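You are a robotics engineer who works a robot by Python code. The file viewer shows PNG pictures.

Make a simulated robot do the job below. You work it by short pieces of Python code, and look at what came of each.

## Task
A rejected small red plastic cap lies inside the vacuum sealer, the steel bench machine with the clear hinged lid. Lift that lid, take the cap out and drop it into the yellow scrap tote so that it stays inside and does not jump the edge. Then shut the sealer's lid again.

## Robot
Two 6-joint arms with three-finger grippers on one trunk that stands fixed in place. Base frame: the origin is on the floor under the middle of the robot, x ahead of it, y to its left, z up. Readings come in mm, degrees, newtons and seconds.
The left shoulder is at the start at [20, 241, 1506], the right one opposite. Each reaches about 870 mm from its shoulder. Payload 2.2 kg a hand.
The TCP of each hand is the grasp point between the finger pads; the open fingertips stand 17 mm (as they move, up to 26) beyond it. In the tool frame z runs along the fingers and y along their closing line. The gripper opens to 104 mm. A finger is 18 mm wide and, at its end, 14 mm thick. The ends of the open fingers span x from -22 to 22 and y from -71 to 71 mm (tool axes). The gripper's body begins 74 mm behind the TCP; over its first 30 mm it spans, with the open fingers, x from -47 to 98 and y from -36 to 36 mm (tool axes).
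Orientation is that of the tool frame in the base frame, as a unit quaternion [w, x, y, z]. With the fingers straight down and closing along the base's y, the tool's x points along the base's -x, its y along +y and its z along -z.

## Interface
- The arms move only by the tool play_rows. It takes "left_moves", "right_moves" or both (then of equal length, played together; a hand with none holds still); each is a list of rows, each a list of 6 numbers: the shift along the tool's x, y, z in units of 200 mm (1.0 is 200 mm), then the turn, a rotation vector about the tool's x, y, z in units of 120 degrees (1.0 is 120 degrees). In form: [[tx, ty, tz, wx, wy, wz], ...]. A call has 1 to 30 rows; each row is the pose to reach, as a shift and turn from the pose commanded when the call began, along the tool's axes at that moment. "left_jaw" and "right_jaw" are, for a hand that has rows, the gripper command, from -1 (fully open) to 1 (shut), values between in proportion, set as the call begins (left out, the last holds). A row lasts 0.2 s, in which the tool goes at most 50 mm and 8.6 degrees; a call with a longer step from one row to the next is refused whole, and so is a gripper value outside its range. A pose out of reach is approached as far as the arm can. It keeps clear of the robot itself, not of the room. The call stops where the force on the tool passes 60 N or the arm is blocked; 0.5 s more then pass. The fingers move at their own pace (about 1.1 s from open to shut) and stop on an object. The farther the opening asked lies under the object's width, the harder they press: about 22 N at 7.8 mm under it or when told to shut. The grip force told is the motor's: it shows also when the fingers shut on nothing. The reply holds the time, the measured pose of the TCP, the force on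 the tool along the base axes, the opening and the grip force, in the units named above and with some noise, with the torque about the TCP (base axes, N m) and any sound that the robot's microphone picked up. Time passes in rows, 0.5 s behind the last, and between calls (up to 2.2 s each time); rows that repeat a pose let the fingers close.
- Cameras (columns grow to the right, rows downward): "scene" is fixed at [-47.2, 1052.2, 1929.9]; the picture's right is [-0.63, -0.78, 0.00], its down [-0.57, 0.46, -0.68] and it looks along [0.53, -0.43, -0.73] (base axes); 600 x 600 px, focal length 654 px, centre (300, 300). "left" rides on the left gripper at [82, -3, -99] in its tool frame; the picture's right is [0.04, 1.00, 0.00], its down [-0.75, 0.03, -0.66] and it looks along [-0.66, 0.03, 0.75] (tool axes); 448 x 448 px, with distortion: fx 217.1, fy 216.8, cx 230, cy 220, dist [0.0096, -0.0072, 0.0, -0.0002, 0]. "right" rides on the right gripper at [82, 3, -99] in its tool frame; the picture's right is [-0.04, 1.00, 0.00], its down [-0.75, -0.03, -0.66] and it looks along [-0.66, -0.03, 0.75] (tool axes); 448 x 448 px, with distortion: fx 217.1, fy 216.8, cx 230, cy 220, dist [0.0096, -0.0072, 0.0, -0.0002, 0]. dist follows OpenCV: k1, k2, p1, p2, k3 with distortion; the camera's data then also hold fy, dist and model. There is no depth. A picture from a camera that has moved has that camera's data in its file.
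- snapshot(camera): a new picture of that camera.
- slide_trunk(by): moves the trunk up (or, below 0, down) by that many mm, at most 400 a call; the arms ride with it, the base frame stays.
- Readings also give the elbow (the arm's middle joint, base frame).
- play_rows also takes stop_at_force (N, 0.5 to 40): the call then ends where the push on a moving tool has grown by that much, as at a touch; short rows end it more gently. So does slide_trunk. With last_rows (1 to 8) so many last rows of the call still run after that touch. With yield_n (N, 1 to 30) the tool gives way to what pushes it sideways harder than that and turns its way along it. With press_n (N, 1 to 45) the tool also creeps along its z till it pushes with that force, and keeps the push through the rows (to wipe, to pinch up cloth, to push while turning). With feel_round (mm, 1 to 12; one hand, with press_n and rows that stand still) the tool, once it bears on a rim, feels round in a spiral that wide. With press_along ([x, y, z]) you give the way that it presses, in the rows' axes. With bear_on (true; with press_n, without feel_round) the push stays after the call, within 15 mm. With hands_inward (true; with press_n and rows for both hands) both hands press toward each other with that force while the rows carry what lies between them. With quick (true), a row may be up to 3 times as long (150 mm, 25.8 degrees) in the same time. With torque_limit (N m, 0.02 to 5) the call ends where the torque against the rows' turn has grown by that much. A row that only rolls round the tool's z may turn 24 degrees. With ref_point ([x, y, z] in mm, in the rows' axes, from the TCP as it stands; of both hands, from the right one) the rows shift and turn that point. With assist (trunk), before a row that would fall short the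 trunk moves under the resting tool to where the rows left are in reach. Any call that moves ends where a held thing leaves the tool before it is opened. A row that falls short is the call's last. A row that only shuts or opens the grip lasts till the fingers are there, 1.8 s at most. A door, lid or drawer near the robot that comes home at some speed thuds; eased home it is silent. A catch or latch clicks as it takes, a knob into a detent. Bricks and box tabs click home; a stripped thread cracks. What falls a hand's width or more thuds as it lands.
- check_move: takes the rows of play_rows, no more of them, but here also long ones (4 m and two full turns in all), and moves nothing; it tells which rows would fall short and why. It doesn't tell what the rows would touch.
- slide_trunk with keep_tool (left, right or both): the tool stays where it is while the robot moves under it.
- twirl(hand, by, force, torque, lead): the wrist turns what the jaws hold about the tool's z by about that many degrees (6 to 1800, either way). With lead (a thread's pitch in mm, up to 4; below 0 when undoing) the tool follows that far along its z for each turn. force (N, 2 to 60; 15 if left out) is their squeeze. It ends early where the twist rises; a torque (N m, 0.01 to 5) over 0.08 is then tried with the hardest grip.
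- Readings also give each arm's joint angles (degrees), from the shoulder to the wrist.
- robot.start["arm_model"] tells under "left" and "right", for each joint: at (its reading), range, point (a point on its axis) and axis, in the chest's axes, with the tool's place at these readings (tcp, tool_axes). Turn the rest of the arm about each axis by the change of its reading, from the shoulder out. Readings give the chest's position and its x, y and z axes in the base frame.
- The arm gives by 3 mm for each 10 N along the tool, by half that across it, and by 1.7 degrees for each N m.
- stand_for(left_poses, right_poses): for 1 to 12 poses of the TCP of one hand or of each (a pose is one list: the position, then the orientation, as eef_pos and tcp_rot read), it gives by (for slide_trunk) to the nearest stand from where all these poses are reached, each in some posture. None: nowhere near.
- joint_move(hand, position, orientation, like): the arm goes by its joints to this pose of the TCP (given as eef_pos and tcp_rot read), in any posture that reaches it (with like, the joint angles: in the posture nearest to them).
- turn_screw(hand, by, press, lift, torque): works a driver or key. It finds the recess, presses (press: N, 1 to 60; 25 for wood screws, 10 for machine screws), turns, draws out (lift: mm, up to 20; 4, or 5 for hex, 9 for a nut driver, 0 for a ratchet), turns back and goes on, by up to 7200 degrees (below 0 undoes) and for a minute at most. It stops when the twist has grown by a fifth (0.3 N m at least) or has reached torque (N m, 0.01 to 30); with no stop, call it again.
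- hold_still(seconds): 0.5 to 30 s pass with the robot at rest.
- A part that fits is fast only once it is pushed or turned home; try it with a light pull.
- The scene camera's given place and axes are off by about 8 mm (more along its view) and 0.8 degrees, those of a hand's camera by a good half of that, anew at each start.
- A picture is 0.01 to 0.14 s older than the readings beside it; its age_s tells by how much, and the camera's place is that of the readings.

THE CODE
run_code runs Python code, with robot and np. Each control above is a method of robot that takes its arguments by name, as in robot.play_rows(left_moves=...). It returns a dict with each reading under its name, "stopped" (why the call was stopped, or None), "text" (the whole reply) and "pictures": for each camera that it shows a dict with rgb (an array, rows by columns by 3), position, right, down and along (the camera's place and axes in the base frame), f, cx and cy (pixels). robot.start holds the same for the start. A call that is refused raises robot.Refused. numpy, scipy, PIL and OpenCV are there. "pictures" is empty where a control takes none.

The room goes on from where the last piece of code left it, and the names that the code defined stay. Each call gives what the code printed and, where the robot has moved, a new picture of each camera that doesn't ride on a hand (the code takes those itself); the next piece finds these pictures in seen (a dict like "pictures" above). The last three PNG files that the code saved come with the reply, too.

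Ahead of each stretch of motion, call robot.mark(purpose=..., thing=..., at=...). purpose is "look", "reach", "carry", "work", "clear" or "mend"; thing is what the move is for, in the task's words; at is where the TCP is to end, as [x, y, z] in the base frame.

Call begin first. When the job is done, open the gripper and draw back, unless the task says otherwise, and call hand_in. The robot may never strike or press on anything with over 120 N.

Request:
begin()

```text
The code runs in /workdir/runs/start0.
time_s: 0.0
left_eef_pos: [340.4, 442.4, 1558.8]
left_tcp_rot: [0.0, -0.001, 1.0, 0.0]
left_ft_force: [0.0, -0.1, 0.2]
left_wrist_torque: [-0.01, -0.01, 0.02]
left_width: 104.0
left_finger_force: 0.1
left_joint angles: [6.3, 138.7, 0.0, 102.5, 139.0, -86.8, 8.2]
left_elbow: [21.1, 467.1, 1763.5]
right_eef_pos: [513.9, -240.9, 1117.5]
right_tcp_rot: [0.0, 0.0, 1.0, -0.001]
right_ft_force: [0.6, -1.8, -0.8]
right_wrist_torque: [0.0, 0.02, 0.0]
right_width: 104.1
right_finger_force: 0.2
right_joint angles: [29.4, 0.0, 0.0, 85.7, 0.0, -115.1, 0.0]
right_elbow: [213.2, -240.5, 1222.1]
trunk travel left (down, up): [-698.0, 44.0]
chest position: [0.8, 1.3, 1506.2]
chest axes: [[1.0, 0.0, -0.0008], [0.0, 1.0, -0.0001], [0.0008, 0.0001, 1.0]]
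at 0 s; pictures: scene
```

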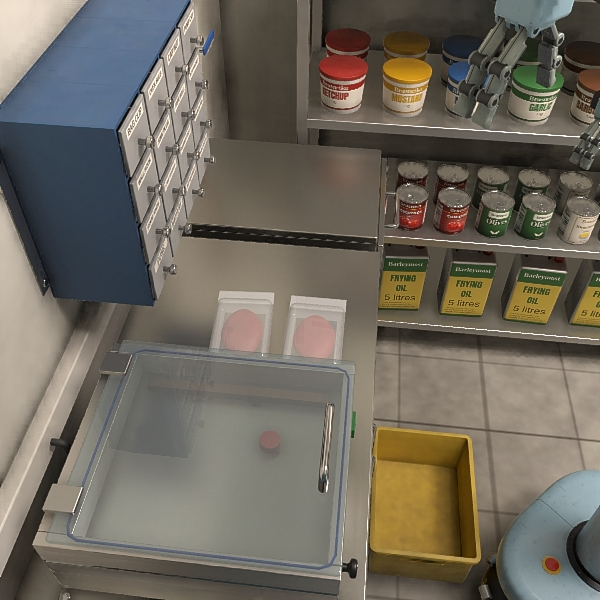

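```python
from PIL import Image
import json
print(robot.start.keys())
print(robot.start['arm_model'])
sc=robot.start['pictures']['scene']
print({k:v for k,v in sc.items() if k!='rgb'})
Image.fromarray(sc['rgb']).resize((1200,1200),Image.LANCZOS).save('scene.png')
L=robot.snapshot(camera='left'); R=robot.snapshot(camera='right')
print(L['text'])
for n,s in (('left',L),('right',R)):
    p=s['pictures'][n]
    print({k:v for k,v in p.items() if k!='rgb'})
    Image.fromarray(p['rgb']).resize((896,896),Image.LANCZOS).save(n+'.png')
```

```text
dict_keys(['stopped', 'text', 'time_s', 'left_eef_pos', 'left_tcp_rot', 'left_ft_force', 'left_wrist_torque', 'left_width', 'left_finger_force', 'left_joint angles', 'left_elbow', 'right_eef_pos', 'right_tcp_rot', 'right_ft_force', 'right_wrist_torque', 'right_width', 'right_finger_force', 'right_joint angles', 'right_elbow', 'trunk travel left (down, up)', 'chest position', 'chest axes', 'pictures', 'arm_model'])
{'left': {'at': [6.29, 138.72, 0.0, 102.47, 139.01, -86.82, 8.15], 'range': [[-66.0, 170.0], [-23.0, 147.0], [0.0, 0.0], [2.0, 144.0], [-164.0, 164.0], [-115.0, 115.0], [-172.0, 172.0]], 'point': [[19.5, 170.0, 0.3], [19.5, 241.0, 0.3], [11.0, 308.9, 77.2], [21.4, 467.4, 260.0], [125.7, 472.5, 277.4], [338.6, 441.8, 265.8], [338.7, 441.8, 210.8]], 'axis': [[0.0, -1.0, -0.0001], [0.9939, 0.0, 0.1099], [0.0, 0.0, 0.0], [0.0725, 0.7516, -0.6556], [-0.9883, 0.1425, 0.054], [-0.1426, -0.9898, 0.0009], [-0.0013, 0.0011, 1.0]], 'slides': [False, False, False, False, False, False, False], 'tcp': [338.9, 441.6, 53.6], 'tool_axes': [[-1.0, 0.0009, -0.0013], [0.0009, 1.0, -0.0011], [0.0013, -0.0011, -1.0]]}, 'right': {'at': [29.43, 0.0, 0.0, 85.72, 0.0, -115.13, 0.0], 'range': [[-66.0, 170.0], [-23.0, 147.0], [0.0, 0.0], [2.0, 144.0],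 [-164.0, 164.0], [-115.0, 115.0], [-172.0, 172.0]], 'point': [[19.5, -170.4, 0.2], [19.5, -241.4, 0.2], [70.2, -241.4, -89.4], [214.8, -241.4, -283.7], [319.5, -241.4, -268.1], [514.4, -241.4, -176.4], [514.5, -241.4, -231.4]], 'axis': [[0.0, -1.0, -0.0001], [-0.8708, 0.0001, -0.4917], [0.0, 0.0, 0.0], [0.0, -1.0, -0.0001], [0.905, -0.0001, 0.4254], [0.0, -1.0, -0.0001], [0.0008, 0.0001, -1.0]], 'slides': [False, False, False, False, False, False, False], 'tcp': [514.6, -241.4, -388.6], 'tool_axes': [[-1.0, 0.0001, -0.0008], [0.0001, 1.0, 0.0001], [0.0008, 0.0001, -1.0]]}}
{'position': array([ -47.2, 1052.2, 1929.9]), 'right': array([-0.6265, -0.7794,  0.    ]), 'down': array([-0.5685,  0.457 , -0.6841]), 'along': array([ 0.5332, -0.4285, -0.7294]), 'f': 653.9, 'cx': 300.0, 'cy': 300.0, 'age_s': 0.119}
taken
{'position': array([ 257.1,  440.3, 1656.1]), 'right': array([-0.039 ,  0.9992, -0.0015]), 'down': array([0.7542, 0.0304, 0.6559]), 'along': array([ 0.6555,  0.0245, -0.7548]), 'f': 217.1, 'cx': 230.0, 'cy': 220.0, 'fy': 216.8, 'dist': array([ 0.0096, -0.0072,  0.    , -0.0002,  0.    ]), 'model': 'radial', 'age_s': 0.115}
{'position': array([ 433.5, -237. , 1215.5]), 'right': array([ 4.030e-02,  9.992e-01, -9.000e-04]), 'down': array([ 0.7542, -0.0298,  0.656 ]), 'along': array([ 0.6555, -0.0271, -0.7548]), 'f': 217.1, 'cx': 230.0, 'cy': 220.0, 'fy': 216.8, 'dist': array([ 0.0096, -0.0072,  0.    , -0.0002,  0.    ]), 'model': 'radial', 'age_s': 0.116}
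at 0 s; pictures: scene.png, left.png, right.png
```

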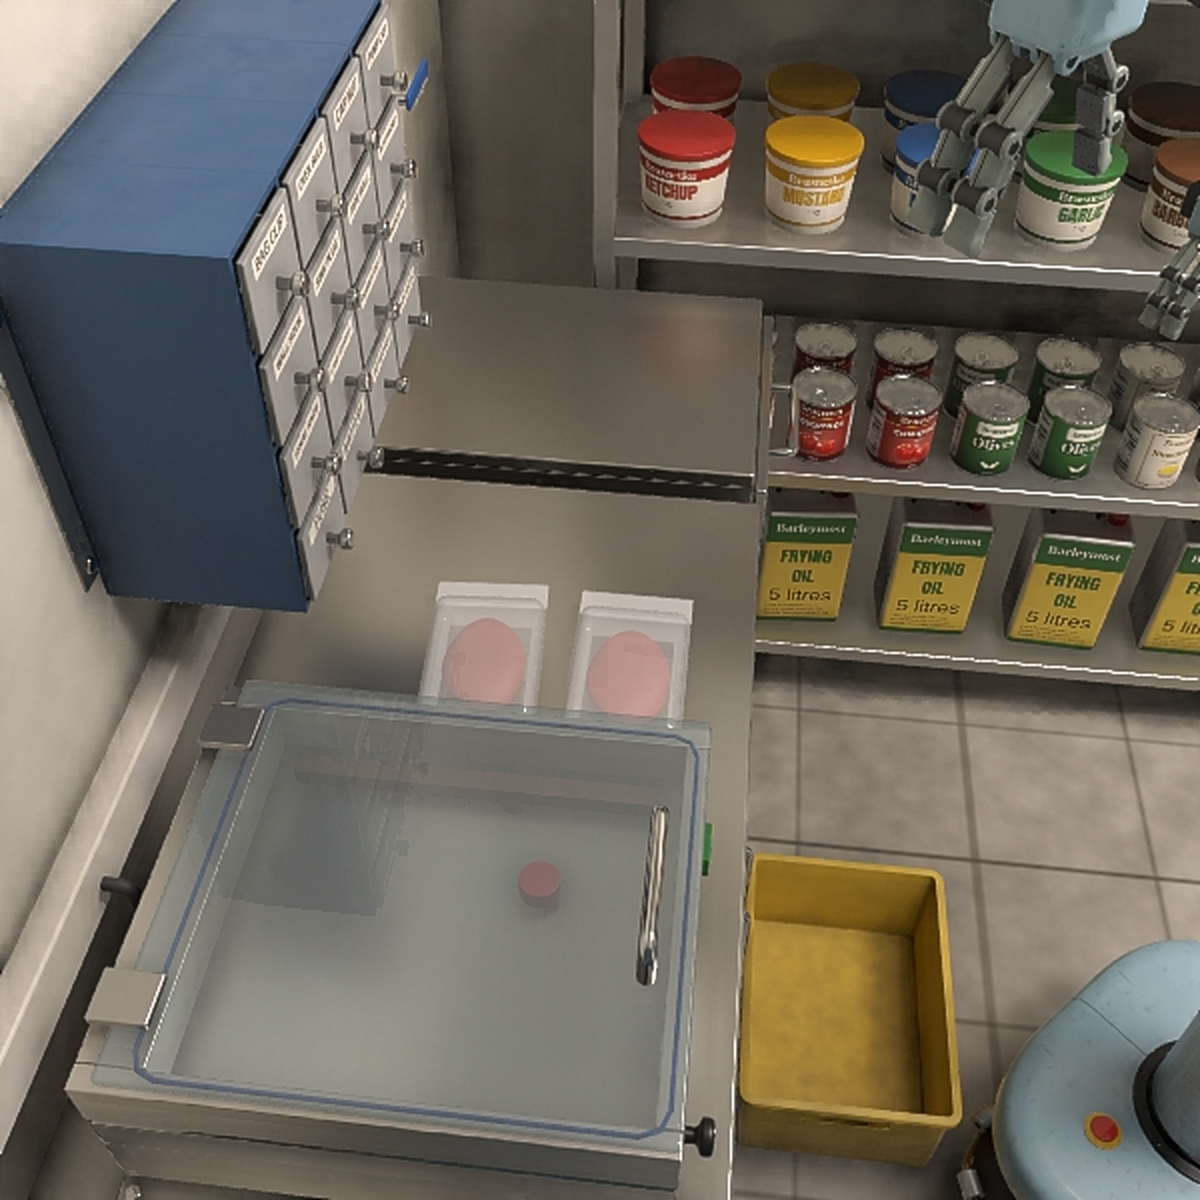

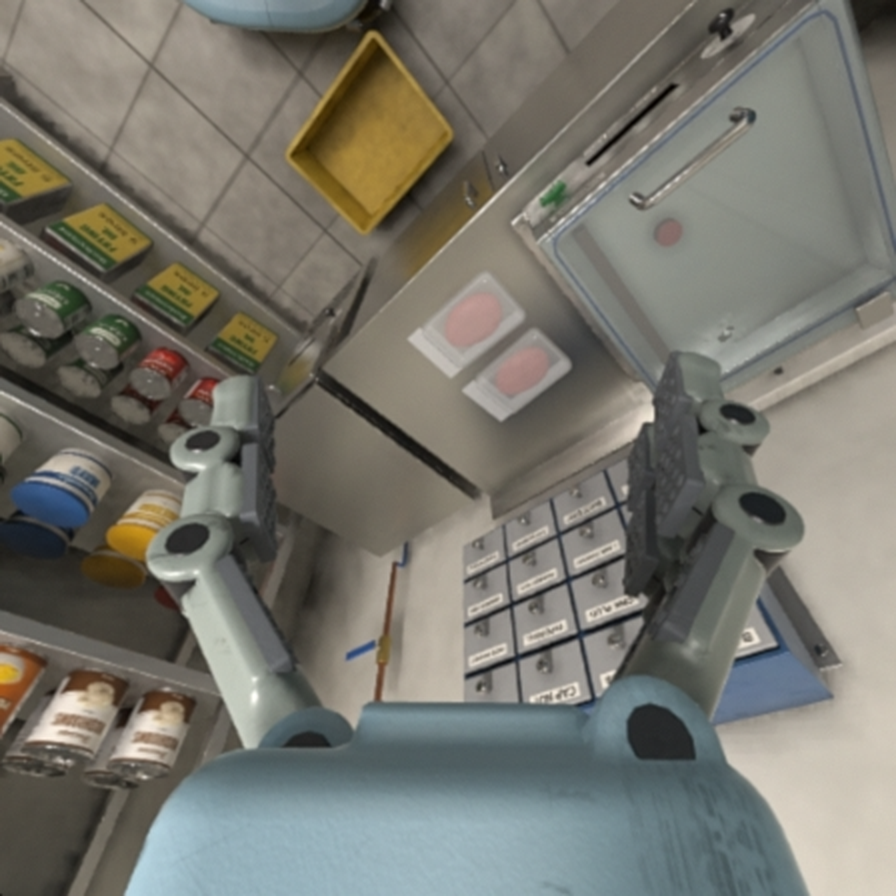

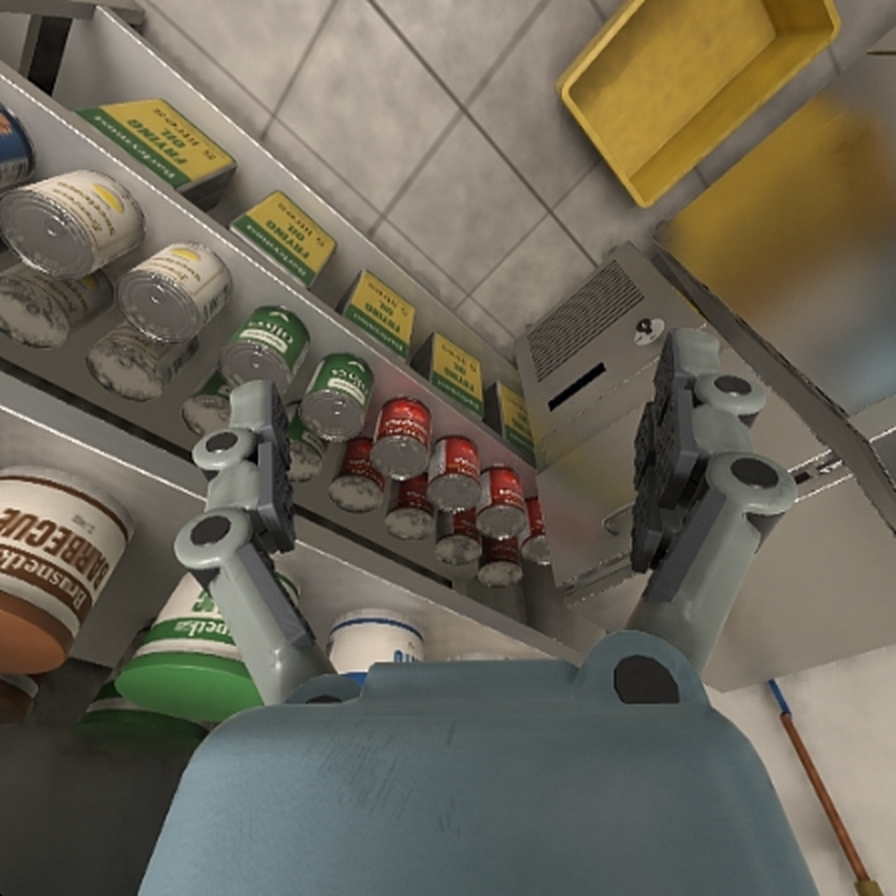

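```python
import cv2
from scipy.spatial.transform import Rotation as Rot
S0=sc; L0=L['pictures']['left']; R0=R['pictures']['right']
def ray(p,u,v):
    f=p['f']; fy=p.get('fy',f)
    if 'dist' in p:
        K=np.array([[f,0,p['cx']],[0,fy,p['cy']],[0,0,1.]])
        x,y=cv2.undistortPoints(np.array([[[u,v]]],float),K,np.array(p['dist'],float))[0,0]
    else: x=(u-p['cx'])/f; y=(v-p['cy'])/fy
    d=np.array(p['along'])+x*np.array(p['right'])+y*np.array(p['down'])
    return np.array(p['position'],float),d/np.linalg.norm(d)
def tri(*obs):
    A=np.zeros((3,3));b=np.zeros(3);rs=[]
    for p,u,v in obs:
        o,d=ray(p,u,v);M=np.eye(3)-np.outer(d,d);A+=M;b+=M@o;rs.append((o,M))
    X=np.linalg.solve(A,b)
    return X.round(1),[round(float(np.linalg.norm(M@(X-o))),1) for o,M in rs]
def onz(p,u,v,z):
    o,d=ray(p,u,v);return (o+d*(z-o[2])/d[2]).round(1)
def proj(p,X):
    X=np.array(X,float)-p['position'];z=X@p['along'];x=X@p['right']/z;y=X@p['down']/z
    if 'dist' in p:
        k1,k2,p1,p2,k3=p['dist'];r2=x*x+y*y;g=1+k1*r2+k2*r2*r2
        x,y=x*g+2*p1*x*y+p2*(r2+2*x*x),y*g+p1*(r2+2*y*y)+2*p2*x*y
    return np.array([p['cx']+p['f']*x,p['cy']+p.get('fy',p['f'])*y])
from PIL import ImageDraw
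def crop(p,box,name,s=5,step=20,pts=[]):
    im=Image.fromarray(p['rgb']).crop(box); im=im.resize((im.width*s,im.height*s),Image.BICUBIC)
    d=ImageDraw.Draw(im)
    for u in range(-(-box[0]//step)*step,box[2],step):
        d.line([((u-box[0])*s,0),((u-box[0])*s,8)],fill='yellow');d.text(((u-box[0])*s+2,8),str(u),fill='yellow')
        for v in range(-(-box[1]//step)*step,box[3],step):
            x,y=(u-box[0])*s,(v-box[1])*s; d.line([(x-2,y),(x+2,y)],fill='yellow');d.line([(x,y-2),(x,y+2)],fill='yellow')
    for v in range(-(-box[1]//step)*step,box[3],step):
        d.line([(0,(v-box[1])*s),(8,(v-box[1])*s)],fill='yellow');d.text((10,(v-box[1])*s-5),str(v),fill='yellow')
    for X in pts:
        u,v=proj(p,X);x,y=(u-box[0])*s,(v-box[1])*s; d.ellipse([x-3,y-3,x+3,y+3],outline='lime')
    im.save(name)
crop(S0,(20,320,380,600),'a.png',4)
crop(L0,(240,0,448,220),'b.png',6)
crop(S0,(240,380,380,520),'c.png',8,10)
```

```text
at 0 s; pictures: a.png, b.png, c.png
```

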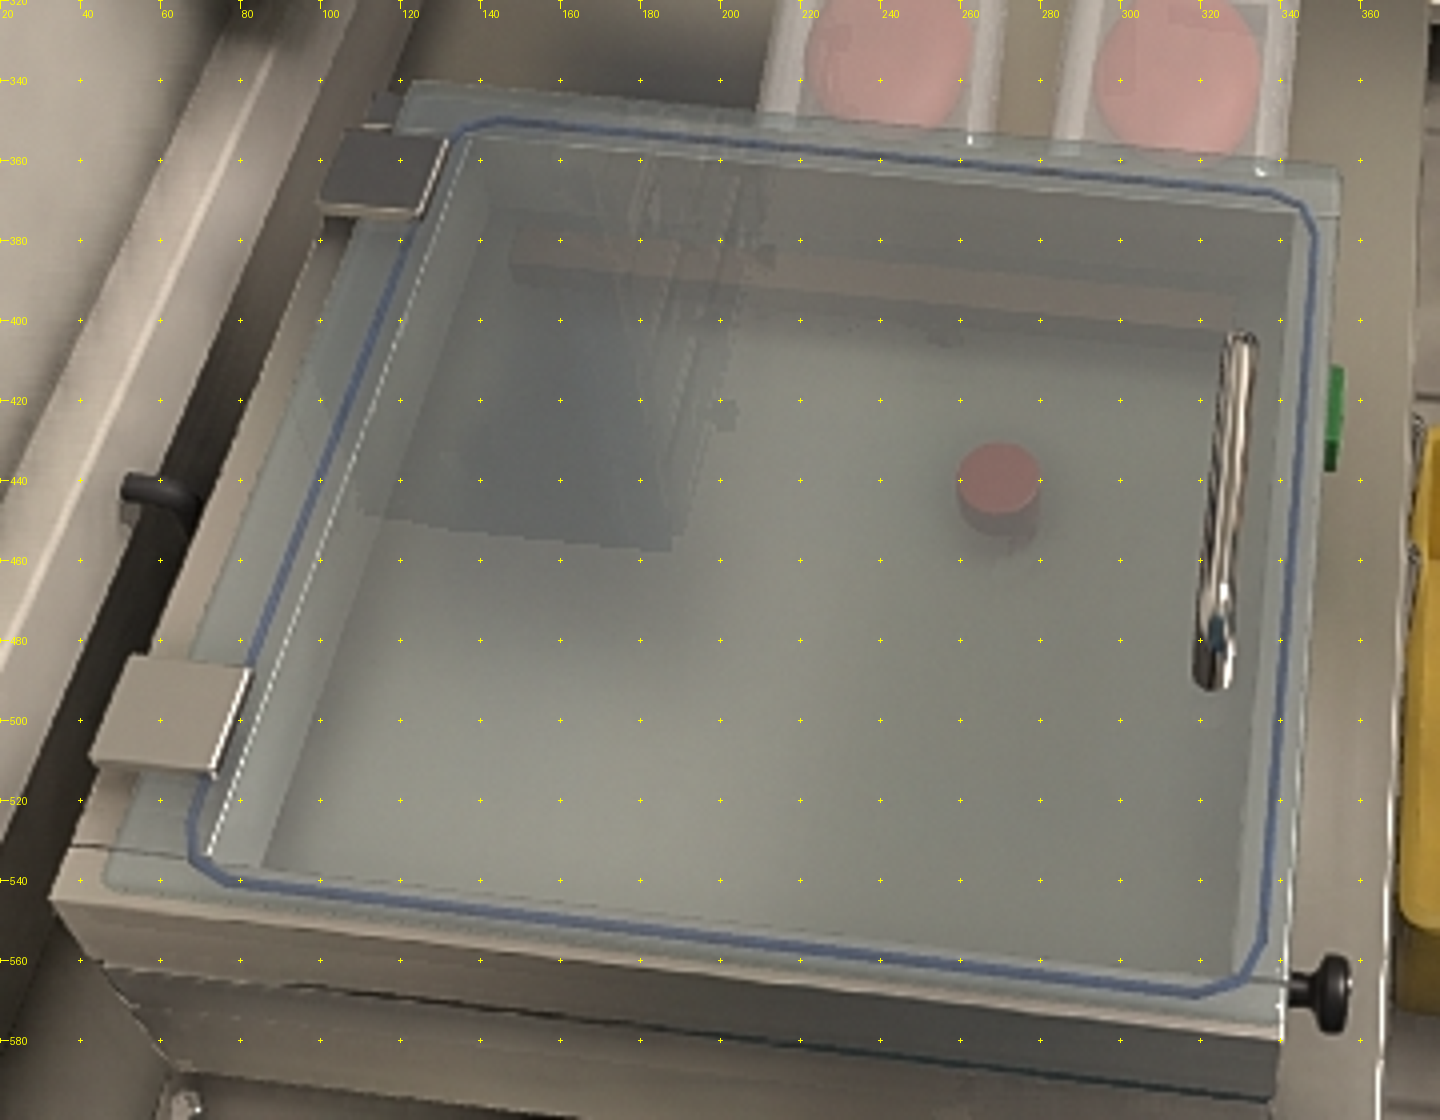

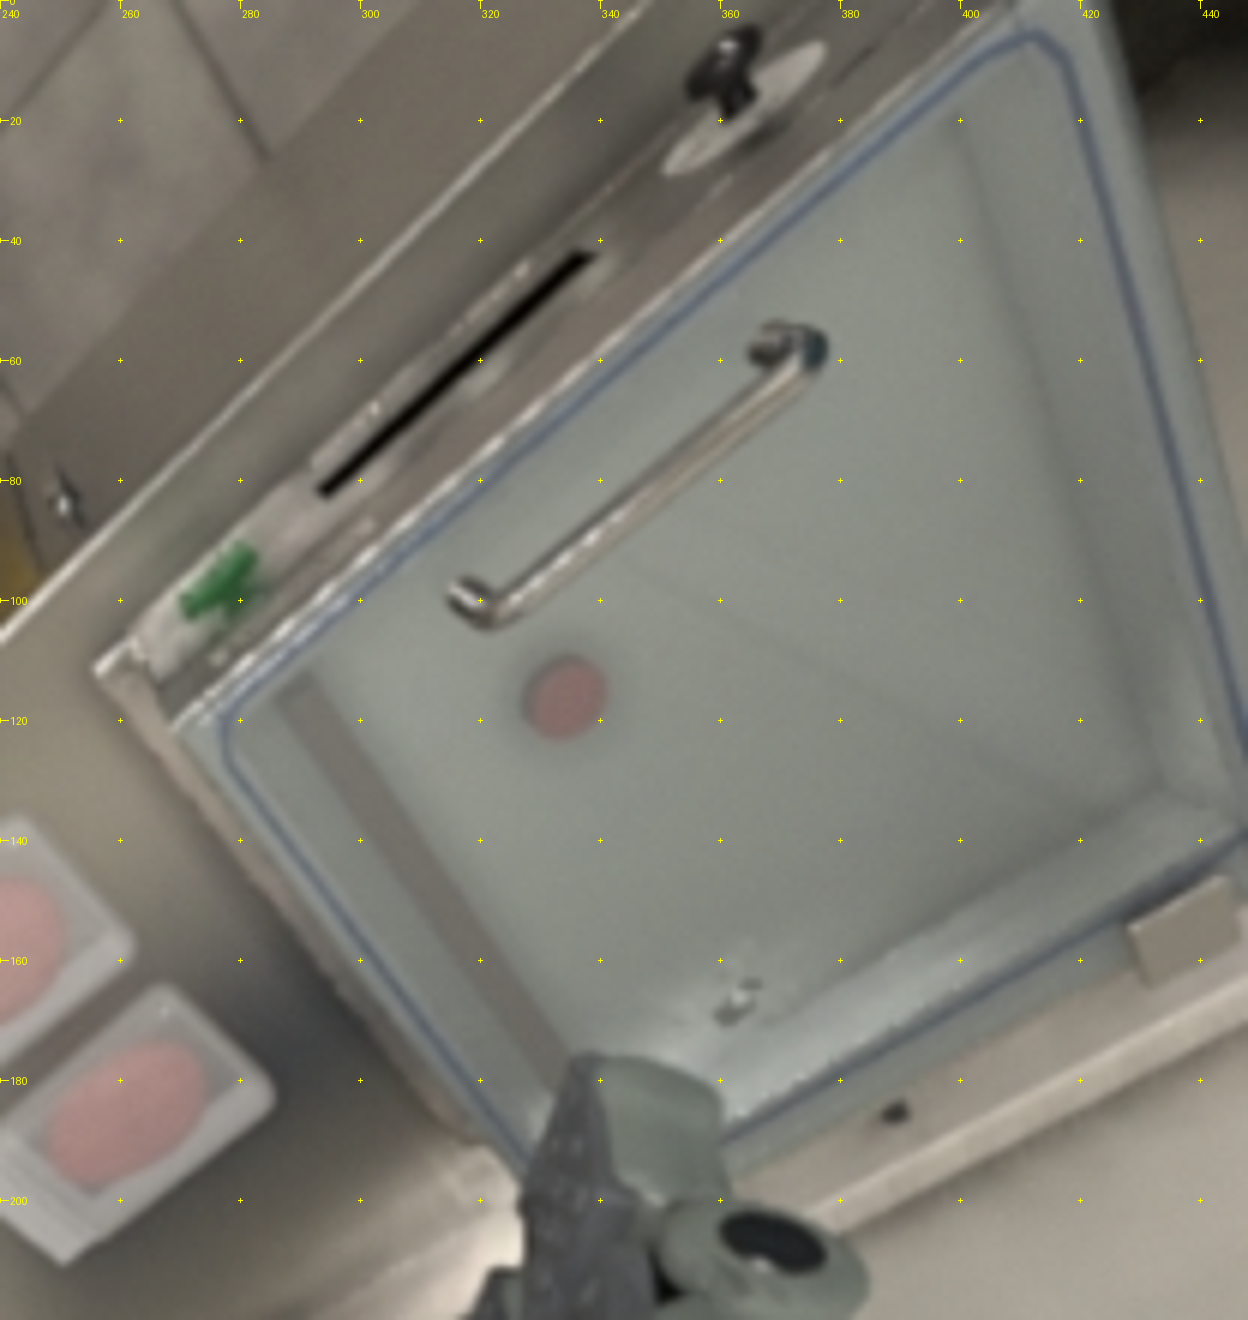

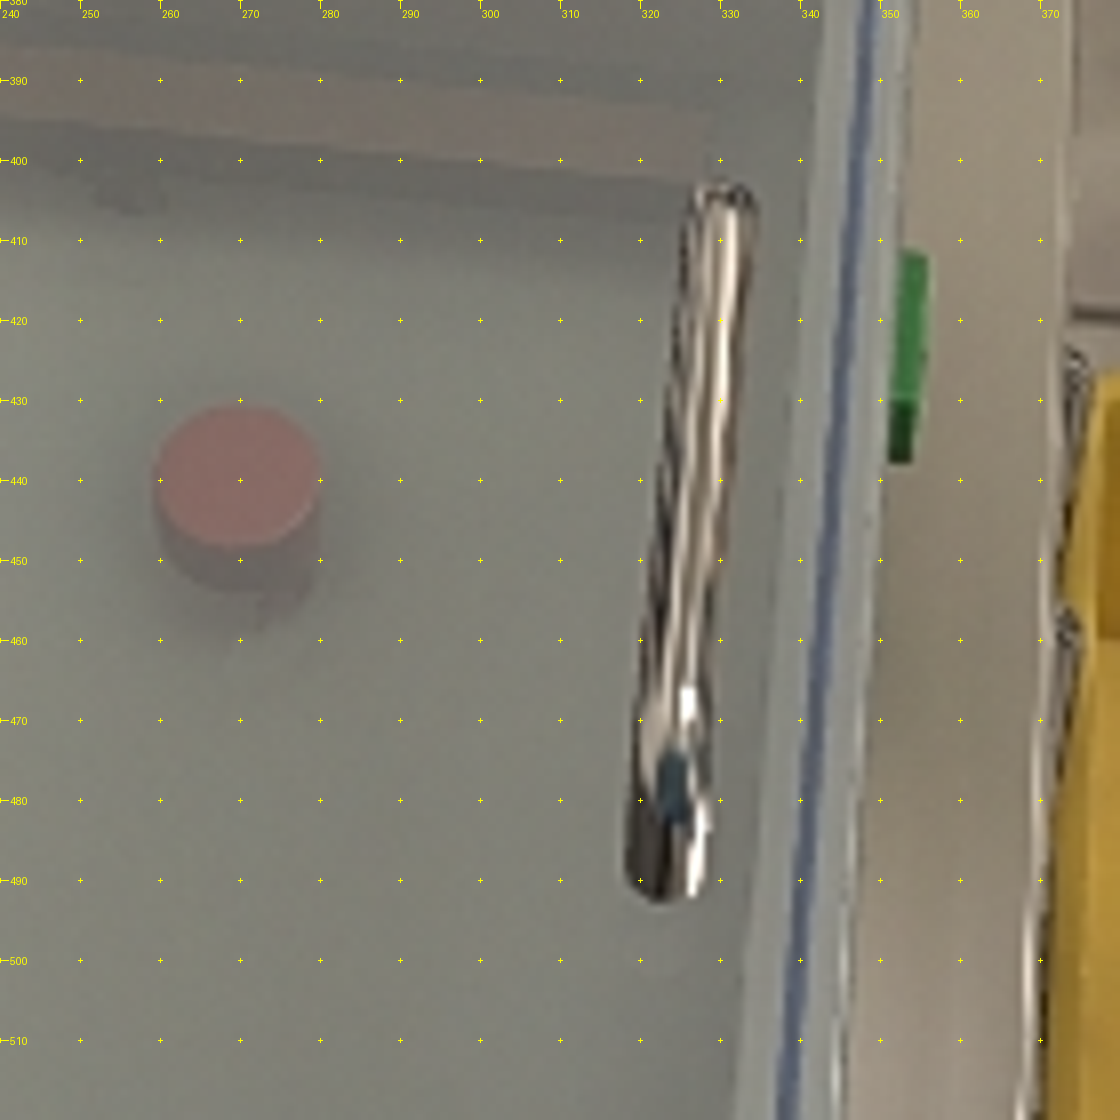

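```python
P={}
P['cap']=tri((S0,269.5,439.3),(L0,334.5,116.2))
P['h_far']=tri((S0,330,407),(L0,322,102))
P['h_near']=tri((S0,323.5,474),(L0,375,59))
P['h_nearfoot']=tri((S0,323,488),(L0,368,57.5))
P['gask_fr']=tri((S0,346,371),(L0,277,122))
P['gask_fl']=tri((S0,331,565),(L0,412.5,5.5))
P['lid_fr']=tri((S0,354.5,362.5),(L0,269.5,123))
P['hingeL_fr']=tri((S0,83,486.5),(L0,428,155))
P['hingeL_fl']=tri((S0,73.5,512),(L0,444,146))
P['hingeL_br']=tri((S0,53,483.5),(L0,432,164.5))
P['knob']=tri((S0,354,568),(L0,360.5,10))
P['green']=tri((S0,354,421),(L0,276.5,96.5))
P['patty1']=tri((S0,314.5,338),(L0,236,159))
P['patty2']=tri((S0,242,332),(L0,261,185.5))
P['t1']=tri((S0,375.5,427),(L0,183,117),(R0,321.5,104))
P['t2']=tri((S0,471,435.5),(L0,143,78),(R0,278,43.5))
P['t3']=tri((S0,481,562),(L0,186,15))
P['t4']=tri((S0,370,551),(L0,227,67),(R0,420,17))
for k,v in P.items():print(k,v)
crop(L0,(130,0,250,130),'a.png',7,10)
crop(S0,(350,400,600,600),'b.png',5)
```

```text
cap (array([ 424.2,  739.6, 1000.6]), [2.6, 2.6])
h_far (array([ 371.6,  660.6, 1082.6]), [4.2, 4.2])
h_near (array([ 286.9,  744. , 1089.3]), [2.6, 2.6])
h_nearfoot (array([ 285.8,  746. , 1053.2]), [3.9, 3.9])
gask_fr (array([ 432.3,  571.7, 1038.5]), [5.1, 5.1])
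gask_fl (array([ 197.9,  805.7, 1039.7]), [3.8, 3.8])
lid_fr (array([ 434.2,  551. , 1043.4]), [5.1, 5.1])
hingeL_fr (array([ 500.1, 1015.6, 1061.5]), [3.0, 3.0])
hingeL_fl (array([ 472.4, 1043.3, 1062. ]), [2.9, 2.9])
hingeL_br (array([ 529.9, 1046.9, 1061.6]), [1.7, 1.7])
knob (array([202.5, 750.5, 928.5]), [3.5, 3.5])
green (array([392.8, 579.6, 937.4]), [3.7, 3.7])
patty1 (array([623.6, 476.1, 872.8]), [2.2, 2.2])
patty2 (array([732.9, 586.4, 876.4]), [4.4, 4.4])
t1 (array([689.6, 155.4, 141.7]), [9.9, 7.8, 7.3])
t2 (array([478.1, -58.5, 138.6]), [8.4, 10.5, 3.5])
t3 (array([199.4, 201.8,  75.7]), [3.1, 3.1])
t4 (array([410.7, 439.5, 144.9]), [12.9, 12.5, 11.7])
at 0 s; pictures: a.png, b.png
```

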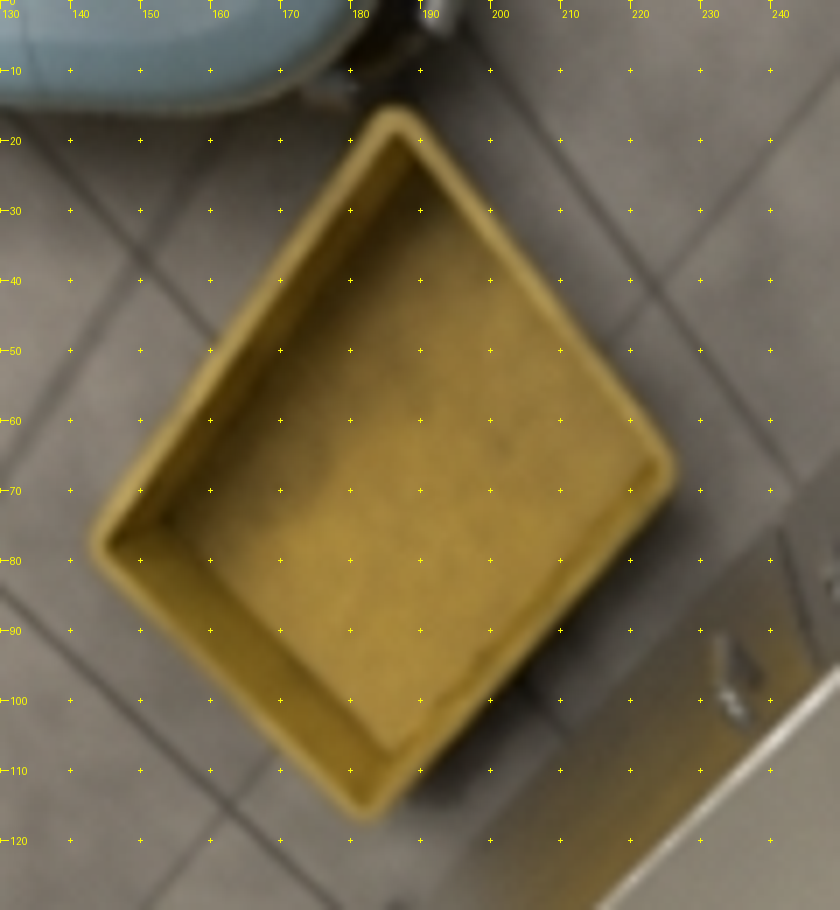

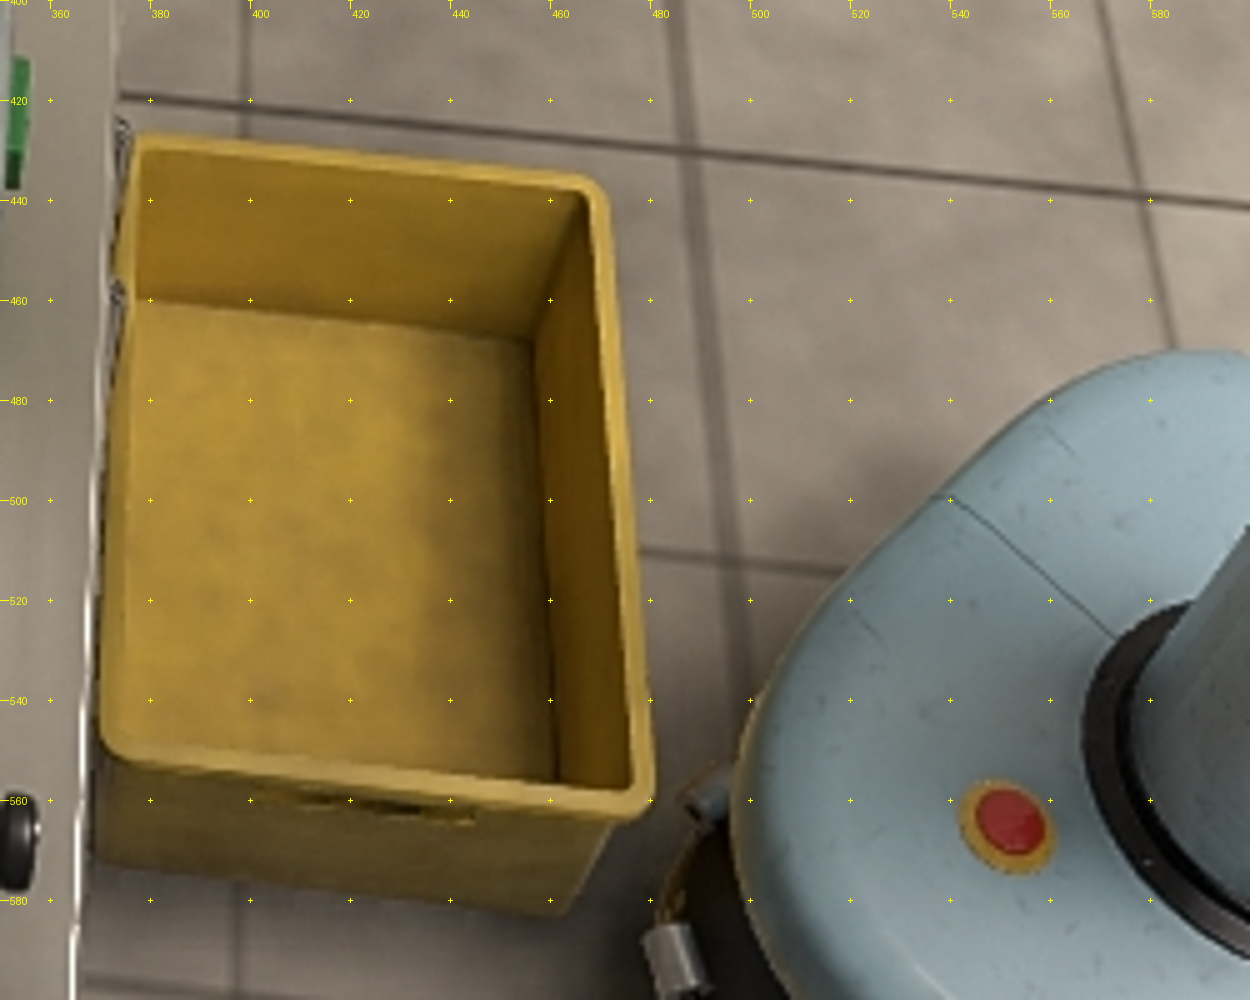

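```python
D=np.array([1,1,0])/2**.5; W=np.array([-1,1,0])/2**.5; Z=np.array([0,0,1.])
def dw(X): X=np.array(X,float); return np.array([X@D,X@W,X[2]]).round(1)
def xyz(d,w,z): return d*D+w*W+z*Z
for k,v in P.items():print(k,dw(v[0]))
print('tote floor corner',dw(onz(S0,462,583,0)),dw(onz(S0,457,468,4)),dw(onz(S0,377,460,4)),dw(onz(L0,153,75,4)),dw(onz(L0,187,108,4)))
for z in (150,170,200,220):
    print(z,[dw(onz(S0,*q,z))[:2] for q in((375.5,427),(471,435.5),(481,562),(370,551))])
    print('  L',[dw(onz(L0,*q,z))[:2] for q in((182,117),(142.5,78),(186,14.5),(227,67))])
    print('  R',[dw(onz(R0,*q,z))[:2] for q in((321.5,104),(278,43.5),(420,17))])
print('bench edge',[dw(onz(S0,*q,860)) for q in((377,250),(366,590))],[dw(onz(L0,*q,860)) for q in((240,106),(345,2))])
print('lid corners',[dw(onz(S0,*q,1050)) for q in((123,340),(354.5,362.5),(45,539))])
print('hinges',[dw(onz(S0,*q,1061.5)) for q in((107,352),(132,354),(124.5,372),(99.5,370),(53,483.5),(42,509))])
print('body',[dw(onz(S0,*q,1038)) for q in((32.5,544),(340,578.5),(72,533),(343.5,373),(137,354))])
AM=robot.start['arm_model']
def fk(q,hand='left',chest=None,allp=False):
    m=AM[hand];Rm=np.eye(3);t=np.zeros(3);pts=[]
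    for i in range(7):
        a=np.array(m['axis'][i]);p=np.array(m['point'][i]);pts.append(Rm@p+t)
        if np.linalg.norm(a)<.5: continue
        Ri=Rot.from_rotvec(a/np.linalg.norm(a)*np.radians(q[i]-m['at'][i])).as_matrix()
        t=Rm@(p-Ri@p)+t;Rm=Rm@Ri
    X=Rm@np.array(m['tcp'])+t;A=Rm@np.array(m['tool_axes']).T
    c,C=chest if chest is not None else CH
    if allp: return [C@p+c for p in pts]+[C@X+c]
    return C@X+c,C@A
def chest_of(r): return np.array(r['chest position']),np.array(r['chest axes']).T
CH=chest_of(robot.start)
from scipy.optimize import least_squares
idx=[0,1,3,4,5,6]
def ik(X,A,q0,hand='left',chest=None):
    rg=np.array(AM[hand]['range'])[idx]
    def full(x): q=np.zeros(7);q[idx]=x;return q
    def f(x):
        p,B=fk(full(x),hand,chest);return np.r_[p-X,300*Rot.from_matrix(B@A.T).as_rotvec()]
    s=least_squares(f,np.clip(np.array(q0,float)[idx],rg[:,0]+.01,rg[:,1]-.01),bounds=(rg[:,0],rg[:,1]))
    return full(s.x).round(1),round(float(np.linalg.norm(s.fun)),1)
def allik(X,A,hand='left',chest=None,n=30):
    rg=np.array(AM[hand]['range']);out=[];g=np.random.default_rng(0)
    for i in range(n):
        q,e=ik(X,A,g.uniform(rg[:,0],rg[:,1]),hand,chest)
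        if e<2 and not any(np.abs(q-o).max()<3 for o in out): out.append(q)
    return out
def ori(pitch,s,yaw=0):
    # tool z pitched down from +D by pitch; tool x along s*W
    p=np.radians(pitch);z=np.cos(p)*D-np.sin(p)*Z;x=s*W
    return Rot.from_rotvec(Z*np.radians(yaw)).as_matrix()@np.c_[x,np.cross(z,x),z]
for s in (1,-1):
  for pitch in (30,45,60,90):
    print(s,pitch,allik(xyz(729,264,1086),ori(pitch,s),n=15))
crop(R0,(0,0,448,448),'a.png',3)
crop(L0,(0,0,300,448),'b.png',3)
crop(S0,(280,0,600,360),'c.png',4)
```

```text
cap [ 822.9  223.  1000.6]
h_far [ 729.9  204.4 1082.6]
h_near [ 729.   323.2 1089.3]
h_nearfoot [ 729.6  325.4 1053.2]
gask_fr [ 709.9   98.6 1038.5]
gask_fl [ 709.7  429.8 1039.7]
lid_fr [ 696.6   82.6 1043.4]
hingeL_fr [1071.8  364.5 1061.5]
hingeL_fl [1071.8  403.7 1062. ]
hingeL_br [1115.   365.6 1061.6]
knob [673.9 387.5 928.5]
green [687.6 132.1 937.4]
patty1 [ 777.6 -104.3  872.8]
patty2 [ 932.9 -103.6  876.4]
t1 [ 597.5 -377.7  141.7]
t2 [ 296.7 -379.4  138.6]
t3 [283.7   1.7  75.7]
t4 [601.2  20.4 144.9]
tote floor corner [322.2  37.8   0. ] [ 317.2 -328.4    4. ] [ 576.8 -329.3    4. ] [ 314.3 -375.8    4. ] [ 585.1 -365.6    4. ]
150 [array([ 594.9, -361.4]), array([ 297.4, -362.7]), array([297.8,  33.5]), array([598.2,  35.9])]
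  L [array([ 589.4, -387.1]), array([ 297. , -388.8]), array([295.1,   8.3]), array([593.6,  10.5])]
  R [array([ 601.7, -379.4]), array([ 296.8, -377.5]), array([611.7,  18.7])]
170 [array([ 596.2, -348.6]), array([ 302. , -349.9]), array([302.5,  41.9]), array([599.5,  44.3])]
  L [array([ 588.1, -380.2]), array([ 299.5, -381.8]), array([297.8,  10. ]), array([592.3,  12.1])]
  R [array([ 593.1, -381.2]), array([ 293.9, -379.3]), array([602.8,   9.4])]
200 [array([ 598.2, -329.4]), array([ 308.9, -330.7]), array([309.5,  54.4]), array([601.4,  56.8])]
  L [array([ 586.2, -370. ]), array([ 303.5, -371.5]), array([301.7,  12.4]), array([590.4,  14.5])]
  R [array([ 580. , -383.9]), array([ 289.3, -382. ]), array([589.5,  -4.5])]
220 [array([ 599.5, -316.6]), array([ 313.7, -317.9]), array([314.1,  62.8]), array([602.6,  65.1])]
  L [array([ 584.8, -363.1]), array([ 306.1, -364.7]), array([304.3,  14. ]), array([588.9,  16.1])]
  R [array([ 571.3, -385.7]), array([ 286.4, -383.7]), array([580.7, -13.7])]
bench edge [array([ 652.2, -404.8,  860. ]), array([647.2, 394.8, 860. ])] [array([653.2,  25.4, 860. ]), array([652.3, 386.9, 860. ])]
lid corners [array([1096.6,   85.6, 1050. ]), array([ 692.5,   91.4, 1050. ]), array([1099.6,  442.5, 1050. ])]
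hinges [array([1110.8,  123.2, 1061.5]), array([1067.5,  122.8, 1061.5]), array([1069.1,  161. , 1061.5]), array([1111.4,  161.5, 1061.5]), array([1113.5,  366.8, 1061.5]), array([1114.7,  405.9, 1061.5])]
body [array([1119.4,  446.5, 1038. ]), array([ 692.8,  447.3, 1038. ]), array([1070.4,  425.5, 1038. ]), array([ 709.7,  106.3, 1038. ]), array([1068.5,  104.2, 1038. ])]
1 30 [array([-45.1,  73.9,   0. ,  95.4, -21.2, -43.2,  32.9]), array([ -45.1,   73.9,    0. ,   95.4,  158.8,   43.2, -147.1])]
1 45 []
1 60 []
1 90 [array([  1.7,  64.7,   0. ,  64.2,  66.3, -80.8, -68.5]), array([   1.7,   64.7,    0. ,   64.2, -113.7,   80.8,  111.5])]
-1 30 [array([ -45.1,   73.8,    0. ,   95.4,  -21.2,  -43.2, -147.1]), array([-45.1,  73.9,   0. ,  95.4, 158.8,  43.2,  32.9])]
-1 45 []
-1 60 []
-1 90 [array([   1.7,   64.7,    0. ,   64.2, -113.7,   80.8,  -68.5]), array([  1.6,  64.7,   0. ,  64.2,  66.3, -80.8, 111.5])]
at 0 s; pictures: a.png, b.png, c.png
```

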